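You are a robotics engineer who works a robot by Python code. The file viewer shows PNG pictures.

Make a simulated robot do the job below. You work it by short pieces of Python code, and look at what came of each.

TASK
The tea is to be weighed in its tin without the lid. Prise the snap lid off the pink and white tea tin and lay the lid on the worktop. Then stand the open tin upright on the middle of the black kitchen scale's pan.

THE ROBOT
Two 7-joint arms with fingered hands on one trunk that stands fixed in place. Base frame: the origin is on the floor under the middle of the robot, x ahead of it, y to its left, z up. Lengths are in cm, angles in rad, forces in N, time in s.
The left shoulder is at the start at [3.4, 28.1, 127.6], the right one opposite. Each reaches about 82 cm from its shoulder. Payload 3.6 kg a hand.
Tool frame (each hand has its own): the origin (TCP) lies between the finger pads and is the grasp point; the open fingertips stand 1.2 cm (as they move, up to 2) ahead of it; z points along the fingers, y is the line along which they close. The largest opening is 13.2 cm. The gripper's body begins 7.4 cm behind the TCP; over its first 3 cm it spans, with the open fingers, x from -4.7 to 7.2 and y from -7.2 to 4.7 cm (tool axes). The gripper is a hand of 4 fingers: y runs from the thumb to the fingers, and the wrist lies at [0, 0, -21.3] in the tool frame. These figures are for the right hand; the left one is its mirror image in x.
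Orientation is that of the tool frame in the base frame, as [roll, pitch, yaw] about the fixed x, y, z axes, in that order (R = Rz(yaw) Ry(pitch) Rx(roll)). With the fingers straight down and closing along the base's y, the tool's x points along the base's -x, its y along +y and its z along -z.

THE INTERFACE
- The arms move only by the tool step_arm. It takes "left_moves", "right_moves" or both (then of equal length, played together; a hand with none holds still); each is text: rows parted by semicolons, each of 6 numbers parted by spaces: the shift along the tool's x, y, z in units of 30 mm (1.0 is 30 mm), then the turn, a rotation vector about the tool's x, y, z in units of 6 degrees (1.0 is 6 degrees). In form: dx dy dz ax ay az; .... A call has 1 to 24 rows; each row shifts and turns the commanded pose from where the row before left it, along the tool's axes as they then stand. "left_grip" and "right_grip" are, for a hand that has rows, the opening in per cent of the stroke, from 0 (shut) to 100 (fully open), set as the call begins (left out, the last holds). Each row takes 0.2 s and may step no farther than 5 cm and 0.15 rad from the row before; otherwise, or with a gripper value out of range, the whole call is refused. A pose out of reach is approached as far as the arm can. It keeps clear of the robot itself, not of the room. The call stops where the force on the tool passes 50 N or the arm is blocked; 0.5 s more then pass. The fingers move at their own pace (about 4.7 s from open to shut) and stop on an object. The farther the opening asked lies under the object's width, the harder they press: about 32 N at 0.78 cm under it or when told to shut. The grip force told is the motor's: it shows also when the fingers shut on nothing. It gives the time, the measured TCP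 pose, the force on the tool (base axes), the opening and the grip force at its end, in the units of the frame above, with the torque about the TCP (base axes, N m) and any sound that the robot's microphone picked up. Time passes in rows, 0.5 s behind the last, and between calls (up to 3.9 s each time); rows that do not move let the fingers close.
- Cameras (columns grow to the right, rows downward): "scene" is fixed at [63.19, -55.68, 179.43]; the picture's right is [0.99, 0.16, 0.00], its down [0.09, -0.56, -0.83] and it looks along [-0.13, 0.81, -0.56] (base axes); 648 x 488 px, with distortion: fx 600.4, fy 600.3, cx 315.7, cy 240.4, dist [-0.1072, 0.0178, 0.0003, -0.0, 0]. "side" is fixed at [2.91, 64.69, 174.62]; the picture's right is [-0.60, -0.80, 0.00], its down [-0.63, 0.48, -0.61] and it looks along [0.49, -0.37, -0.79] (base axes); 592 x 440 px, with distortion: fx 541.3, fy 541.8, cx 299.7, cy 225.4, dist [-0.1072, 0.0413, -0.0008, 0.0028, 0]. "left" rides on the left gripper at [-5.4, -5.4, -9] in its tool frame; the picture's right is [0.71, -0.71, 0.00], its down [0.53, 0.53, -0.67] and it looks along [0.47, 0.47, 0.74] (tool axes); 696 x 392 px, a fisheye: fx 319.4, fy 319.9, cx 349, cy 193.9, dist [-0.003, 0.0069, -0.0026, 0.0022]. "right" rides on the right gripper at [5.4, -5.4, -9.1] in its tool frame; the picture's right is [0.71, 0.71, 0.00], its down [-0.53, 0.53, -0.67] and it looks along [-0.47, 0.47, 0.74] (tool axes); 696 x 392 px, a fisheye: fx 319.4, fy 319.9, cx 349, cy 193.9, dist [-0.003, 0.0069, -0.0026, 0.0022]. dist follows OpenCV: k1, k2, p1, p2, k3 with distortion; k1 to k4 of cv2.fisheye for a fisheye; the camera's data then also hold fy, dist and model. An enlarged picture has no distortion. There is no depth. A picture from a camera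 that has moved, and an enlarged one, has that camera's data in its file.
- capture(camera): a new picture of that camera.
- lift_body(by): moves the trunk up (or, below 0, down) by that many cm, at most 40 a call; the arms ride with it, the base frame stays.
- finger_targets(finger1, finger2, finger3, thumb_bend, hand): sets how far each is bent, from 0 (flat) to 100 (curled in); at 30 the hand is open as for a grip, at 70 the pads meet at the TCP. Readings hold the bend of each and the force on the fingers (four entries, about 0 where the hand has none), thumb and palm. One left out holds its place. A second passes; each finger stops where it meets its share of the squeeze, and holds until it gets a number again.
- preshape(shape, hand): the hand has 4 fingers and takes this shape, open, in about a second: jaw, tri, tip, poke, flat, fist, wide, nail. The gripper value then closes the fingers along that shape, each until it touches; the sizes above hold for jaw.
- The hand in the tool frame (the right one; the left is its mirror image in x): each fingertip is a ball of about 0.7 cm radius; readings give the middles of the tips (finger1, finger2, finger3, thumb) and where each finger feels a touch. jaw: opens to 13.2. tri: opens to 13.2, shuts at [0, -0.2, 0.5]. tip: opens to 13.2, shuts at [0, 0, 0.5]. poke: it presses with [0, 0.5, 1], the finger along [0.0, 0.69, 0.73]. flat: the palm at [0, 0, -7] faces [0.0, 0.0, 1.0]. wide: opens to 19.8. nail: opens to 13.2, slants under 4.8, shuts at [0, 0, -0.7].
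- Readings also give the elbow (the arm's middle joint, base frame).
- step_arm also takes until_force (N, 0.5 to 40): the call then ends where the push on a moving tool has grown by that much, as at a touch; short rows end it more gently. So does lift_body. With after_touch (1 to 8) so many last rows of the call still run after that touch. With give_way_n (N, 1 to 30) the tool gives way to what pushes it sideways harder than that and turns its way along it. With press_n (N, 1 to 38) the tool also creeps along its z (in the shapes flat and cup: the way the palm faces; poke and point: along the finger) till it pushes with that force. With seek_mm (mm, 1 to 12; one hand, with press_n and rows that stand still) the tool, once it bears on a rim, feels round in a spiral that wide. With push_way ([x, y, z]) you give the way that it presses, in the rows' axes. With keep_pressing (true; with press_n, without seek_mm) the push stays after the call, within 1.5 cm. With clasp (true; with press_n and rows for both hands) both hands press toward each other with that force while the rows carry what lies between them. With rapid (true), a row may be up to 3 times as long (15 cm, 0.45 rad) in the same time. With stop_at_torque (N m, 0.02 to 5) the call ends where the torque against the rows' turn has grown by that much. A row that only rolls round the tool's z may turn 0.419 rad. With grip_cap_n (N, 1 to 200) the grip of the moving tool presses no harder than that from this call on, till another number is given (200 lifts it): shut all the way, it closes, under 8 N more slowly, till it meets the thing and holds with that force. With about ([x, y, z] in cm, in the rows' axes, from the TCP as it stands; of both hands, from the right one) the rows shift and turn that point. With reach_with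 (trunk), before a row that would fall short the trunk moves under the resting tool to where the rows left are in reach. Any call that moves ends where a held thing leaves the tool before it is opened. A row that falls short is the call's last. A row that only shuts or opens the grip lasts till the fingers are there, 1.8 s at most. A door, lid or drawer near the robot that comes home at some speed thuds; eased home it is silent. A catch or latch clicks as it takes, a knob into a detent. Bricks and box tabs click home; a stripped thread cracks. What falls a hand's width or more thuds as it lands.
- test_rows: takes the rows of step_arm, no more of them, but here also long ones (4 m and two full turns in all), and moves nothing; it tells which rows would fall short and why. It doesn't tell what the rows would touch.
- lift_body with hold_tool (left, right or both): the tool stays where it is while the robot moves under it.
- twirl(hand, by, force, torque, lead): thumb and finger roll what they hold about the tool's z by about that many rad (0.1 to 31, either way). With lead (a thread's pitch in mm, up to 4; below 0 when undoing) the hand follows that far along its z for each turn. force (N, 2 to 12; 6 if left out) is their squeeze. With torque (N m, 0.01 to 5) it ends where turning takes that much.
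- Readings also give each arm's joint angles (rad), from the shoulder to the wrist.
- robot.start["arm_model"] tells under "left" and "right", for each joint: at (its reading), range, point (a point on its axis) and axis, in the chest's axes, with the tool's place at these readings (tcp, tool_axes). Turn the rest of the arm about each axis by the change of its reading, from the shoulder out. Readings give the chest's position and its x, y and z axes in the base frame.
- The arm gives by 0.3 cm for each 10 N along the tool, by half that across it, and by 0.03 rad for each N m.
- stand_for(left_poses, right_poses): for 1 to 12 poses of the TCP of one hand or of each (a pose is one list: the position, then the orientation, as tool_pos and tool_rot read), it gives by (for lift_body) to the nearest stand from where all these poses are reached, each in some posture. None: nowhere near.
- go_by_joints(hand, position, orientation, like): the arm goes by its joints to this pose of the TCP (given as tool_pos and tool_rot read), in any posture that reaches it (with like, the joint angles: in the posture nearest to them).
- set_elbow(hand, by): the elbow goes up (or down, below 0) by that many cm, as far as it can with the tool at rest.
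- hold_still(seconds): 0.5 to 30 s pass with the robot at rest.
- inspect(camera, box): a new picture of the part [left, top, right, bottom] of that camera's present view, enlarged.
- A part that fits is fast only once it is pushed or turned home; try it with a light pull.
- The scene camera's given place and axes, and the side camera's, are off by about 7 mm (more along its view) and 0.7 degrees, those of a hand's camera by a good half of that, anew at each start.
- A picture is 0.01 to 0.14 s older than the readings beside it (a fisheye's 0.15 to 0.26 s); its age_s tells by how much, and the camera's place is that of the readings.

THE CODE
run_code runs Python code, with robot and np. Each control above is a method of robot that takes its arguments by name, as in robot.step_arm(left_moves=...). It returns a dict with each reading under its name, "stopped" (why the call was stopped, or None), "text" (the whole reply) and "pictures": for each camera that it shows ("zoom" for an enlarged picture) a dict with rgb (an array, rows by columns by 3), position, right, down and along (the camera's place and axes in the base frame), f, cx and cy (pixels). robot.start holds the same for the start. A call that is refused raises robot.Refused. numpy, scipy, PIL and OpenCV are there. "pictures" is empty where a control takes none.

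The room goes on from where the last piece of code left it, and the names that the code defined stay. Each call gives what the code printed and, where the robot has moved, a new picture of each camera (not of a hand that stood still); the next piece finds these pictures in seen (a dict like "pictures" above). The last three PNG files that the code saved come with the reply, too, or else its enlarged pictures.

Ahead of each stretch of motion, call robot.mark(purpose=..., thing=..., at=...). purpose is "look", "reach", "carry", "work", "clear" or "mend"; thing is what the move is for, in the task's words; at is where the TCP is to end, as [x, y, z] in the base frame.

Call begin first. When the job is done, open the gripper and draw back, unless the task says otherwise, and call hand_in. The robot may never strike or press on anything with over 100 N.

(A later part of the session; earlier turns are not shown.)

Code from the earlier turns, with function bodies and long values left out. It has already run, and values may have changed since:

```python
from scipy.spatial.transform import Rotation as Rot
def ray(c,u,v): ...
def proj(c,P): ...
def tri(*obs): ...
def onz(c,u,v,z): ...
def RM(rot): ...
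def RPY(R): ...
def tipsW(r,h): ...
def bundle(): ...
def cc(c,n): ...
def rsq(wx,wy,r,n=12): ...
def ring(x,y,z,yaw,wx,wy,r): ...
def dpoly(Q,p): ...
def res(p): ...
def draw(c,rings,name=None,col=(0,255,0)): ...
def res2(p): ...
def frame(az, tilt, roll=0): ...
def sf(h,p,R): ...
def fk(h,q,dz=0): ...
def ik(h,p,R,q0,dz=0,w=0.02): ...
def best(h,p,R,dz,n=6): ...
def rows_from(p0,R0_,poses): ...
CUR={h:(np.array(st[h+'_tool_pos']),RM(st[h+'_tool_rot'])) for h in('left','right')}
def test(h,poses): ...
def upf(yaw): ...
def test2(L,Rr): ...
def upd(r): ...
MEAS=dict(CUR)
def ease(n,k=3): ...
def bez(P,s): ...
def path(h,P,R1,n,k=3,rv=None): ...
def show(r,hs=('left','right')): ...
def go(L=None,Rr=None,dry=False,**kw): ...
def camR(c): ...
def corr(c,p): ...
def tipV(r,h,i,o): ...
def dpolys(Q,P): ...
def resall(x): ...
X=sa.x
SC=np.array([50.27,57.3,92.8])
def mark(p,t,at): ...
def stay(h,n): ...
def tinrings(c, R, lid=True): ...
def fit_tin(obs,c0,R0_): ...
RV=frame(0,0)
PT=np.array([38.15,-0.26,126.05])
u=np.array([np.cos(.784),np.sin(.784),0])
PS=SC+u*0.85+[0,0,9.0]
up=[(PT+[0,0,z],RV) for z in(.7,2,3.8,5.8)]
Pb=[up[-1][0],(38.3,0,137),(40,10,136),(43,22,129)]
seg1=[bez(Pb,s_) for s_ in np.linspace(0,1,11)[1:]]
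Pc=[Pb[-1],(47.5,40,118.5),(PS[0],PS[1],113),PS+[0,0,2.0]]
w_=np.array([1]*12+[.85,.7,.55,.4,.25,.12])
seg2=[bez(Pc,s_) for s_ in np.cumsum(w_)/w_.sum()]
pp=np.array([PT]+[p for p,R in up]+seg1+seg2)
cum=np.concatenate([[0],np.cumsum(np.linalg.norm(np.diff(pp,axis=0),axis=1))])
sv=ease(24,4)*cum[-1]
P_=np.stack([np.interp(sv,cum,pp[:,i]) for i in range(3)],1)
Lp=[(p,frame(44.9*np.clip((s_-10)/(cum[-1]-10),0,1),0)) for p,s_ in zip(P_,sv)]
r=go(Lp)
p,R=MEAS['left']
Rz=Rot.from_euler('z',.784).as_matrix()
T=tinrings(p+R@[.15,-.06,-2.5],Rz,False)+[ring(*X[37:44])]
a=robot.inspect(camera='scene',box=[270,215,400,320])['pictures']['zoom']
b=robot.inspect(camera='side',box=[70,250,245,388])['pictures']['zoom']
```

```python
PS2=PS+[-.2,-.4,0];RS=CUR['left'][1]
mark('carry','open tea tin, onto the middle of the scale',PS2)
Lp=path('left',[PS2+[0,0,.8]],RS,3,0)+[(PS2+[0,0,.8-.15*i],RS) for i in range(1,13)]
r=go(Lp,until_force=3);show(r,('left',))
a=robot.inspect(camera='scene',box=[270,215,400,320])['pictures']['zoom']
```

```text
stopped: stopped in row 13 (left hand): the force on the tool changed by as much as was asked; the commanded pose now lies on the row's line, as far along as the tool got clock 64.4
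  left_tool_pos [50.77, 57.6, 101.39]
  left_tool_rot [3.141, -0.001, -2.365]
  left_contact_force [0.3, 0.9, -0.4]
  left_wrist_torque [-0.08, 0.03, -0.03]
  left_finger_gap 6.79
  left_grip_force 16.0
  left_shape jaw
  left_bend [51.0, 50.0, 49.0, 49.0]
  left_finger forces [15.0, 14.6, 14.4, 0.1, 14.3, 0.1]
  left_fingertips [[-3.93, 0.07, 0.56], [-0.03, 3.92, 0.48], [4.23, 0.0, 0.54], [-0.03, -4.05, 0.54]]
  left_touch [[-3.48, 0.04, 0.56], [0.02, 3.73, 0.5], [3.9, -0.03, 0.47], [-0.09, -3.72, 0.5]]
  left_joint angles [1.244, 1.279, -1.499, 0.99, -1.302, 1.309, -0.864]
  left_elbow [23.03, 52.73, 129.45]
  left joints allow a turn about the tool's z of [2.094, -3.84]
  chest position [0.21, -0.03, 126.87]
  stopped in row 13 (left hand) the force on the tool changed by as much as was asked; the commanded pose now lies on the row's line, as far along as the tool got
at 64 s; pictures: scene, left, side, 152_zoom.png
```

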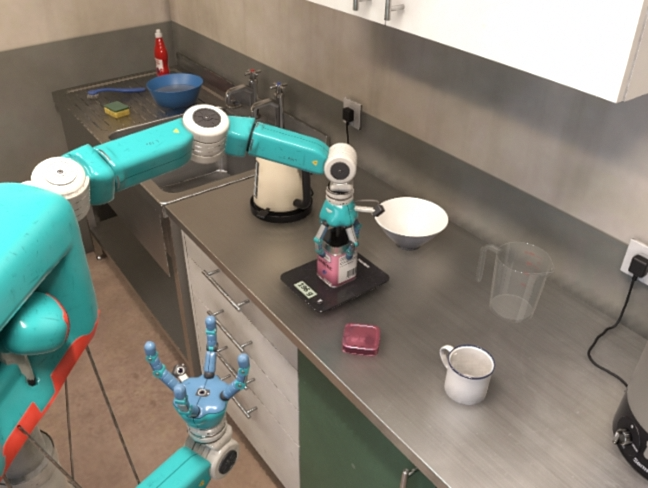

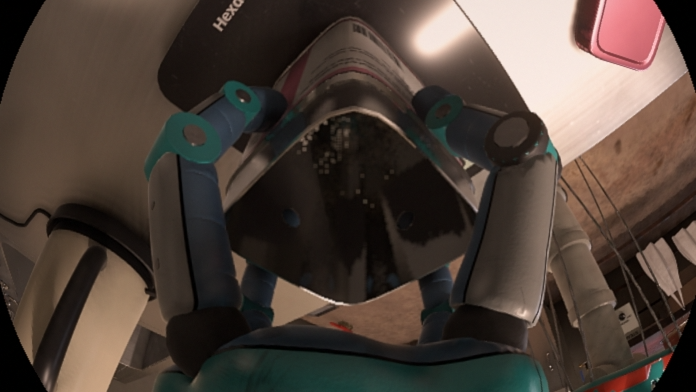

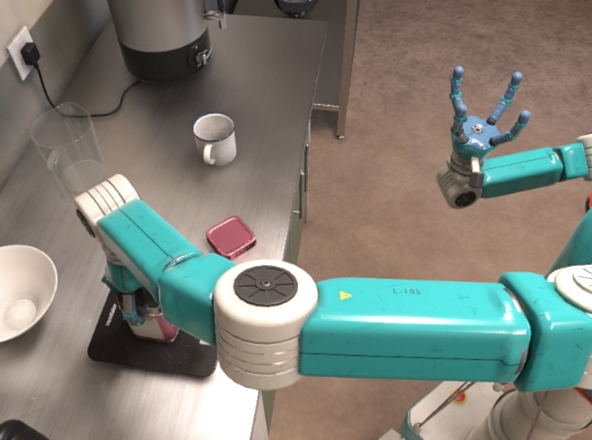

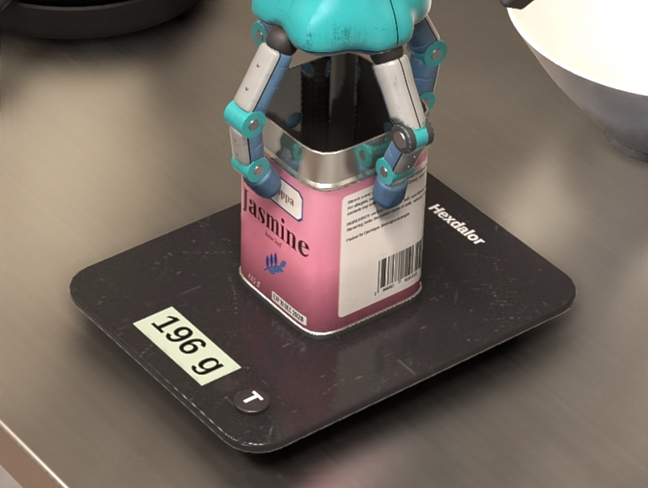

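```python
p0,R0c=CUR['left'];PE=np.array([39,45,119.])
mark('clear','open tea tin on the scale',PE)
Lp=stay('left',5)+[(p0+[0,0,z],R0c) for z in(.7,2,3.8,6)]
w_=np.array([1]*7+[.75,.5,.25])
Lp+=[(bez([p0+[0,0,6],p0+[0,0,14],PE],s_),R0c) for s_ in np.cumsum(w_)/w_.sum()]
r=go(Lp,left_grip=100);show(r,('left',))
a=robot.inspect(camera='scene',box=[265,220,415,365])['pictures']['zoom']
T=tinrings(SC+[0,0,11.42],Rz,False)+[ring(*X[37:44])]
draw(cc(a,'scene'),T,'a.png');
```

```text
stopped: None clock 70.6
  left_tool_pos [39.07, 45.07, 118.85]
  left_tool_rot [3.139, 0.0, -2.363]
  left_contact_force [-1.0, 0.0, -0.5]
  left_wrist_torque [0.04, 0.01, -0.03]
  left_finger_gap 13.19
  left_grip_force 0.0
  left_shape jaw
  left_bend [30.0, 30.0, 30.0, 30.0]
  left_finger forces [0.0, 0.0, 0.0, 0.0, 0.0, 0.0]
  left_fingertips [[-7.21, 0.02, 0.44], [-0.01, 7.34, 0.5], [7.22, -0.04, 0.55], [-0.07, -7.26, 0.52]]
  left_joint angles [1.541, 1.696, -1.351, 1.866, -1.257, 1.609, -0.288]
  left_elbow [12.36, 56.38, 138.29]
  left joints allow a turn about the tool's z of [2.618, -3.316]
  chest position [0.2, -0.04, 126.87]
at 71 s; pictures: scene, left, side, a.png
```

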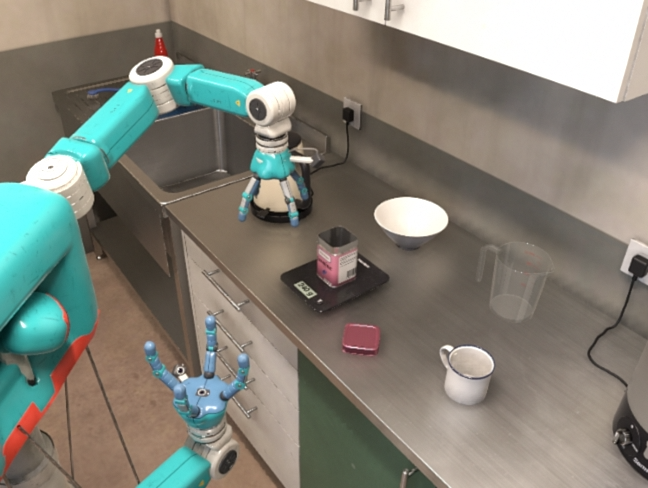

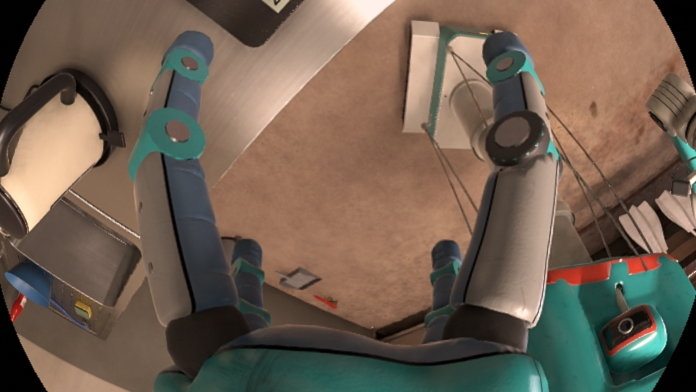

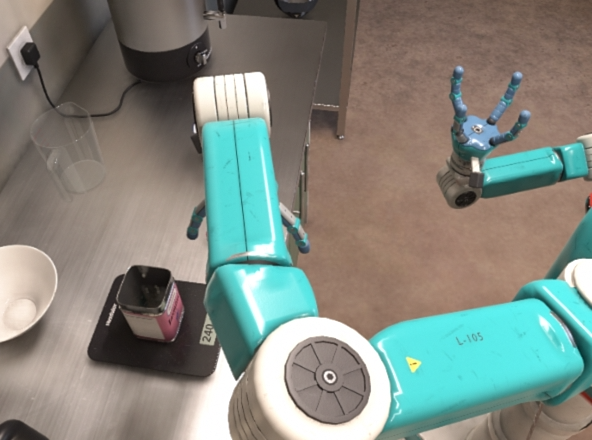

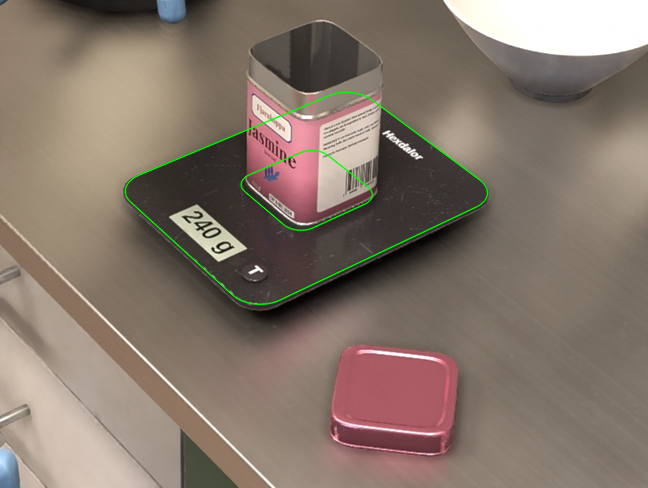

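Request:
hand_in()

```text
Handed in.
```

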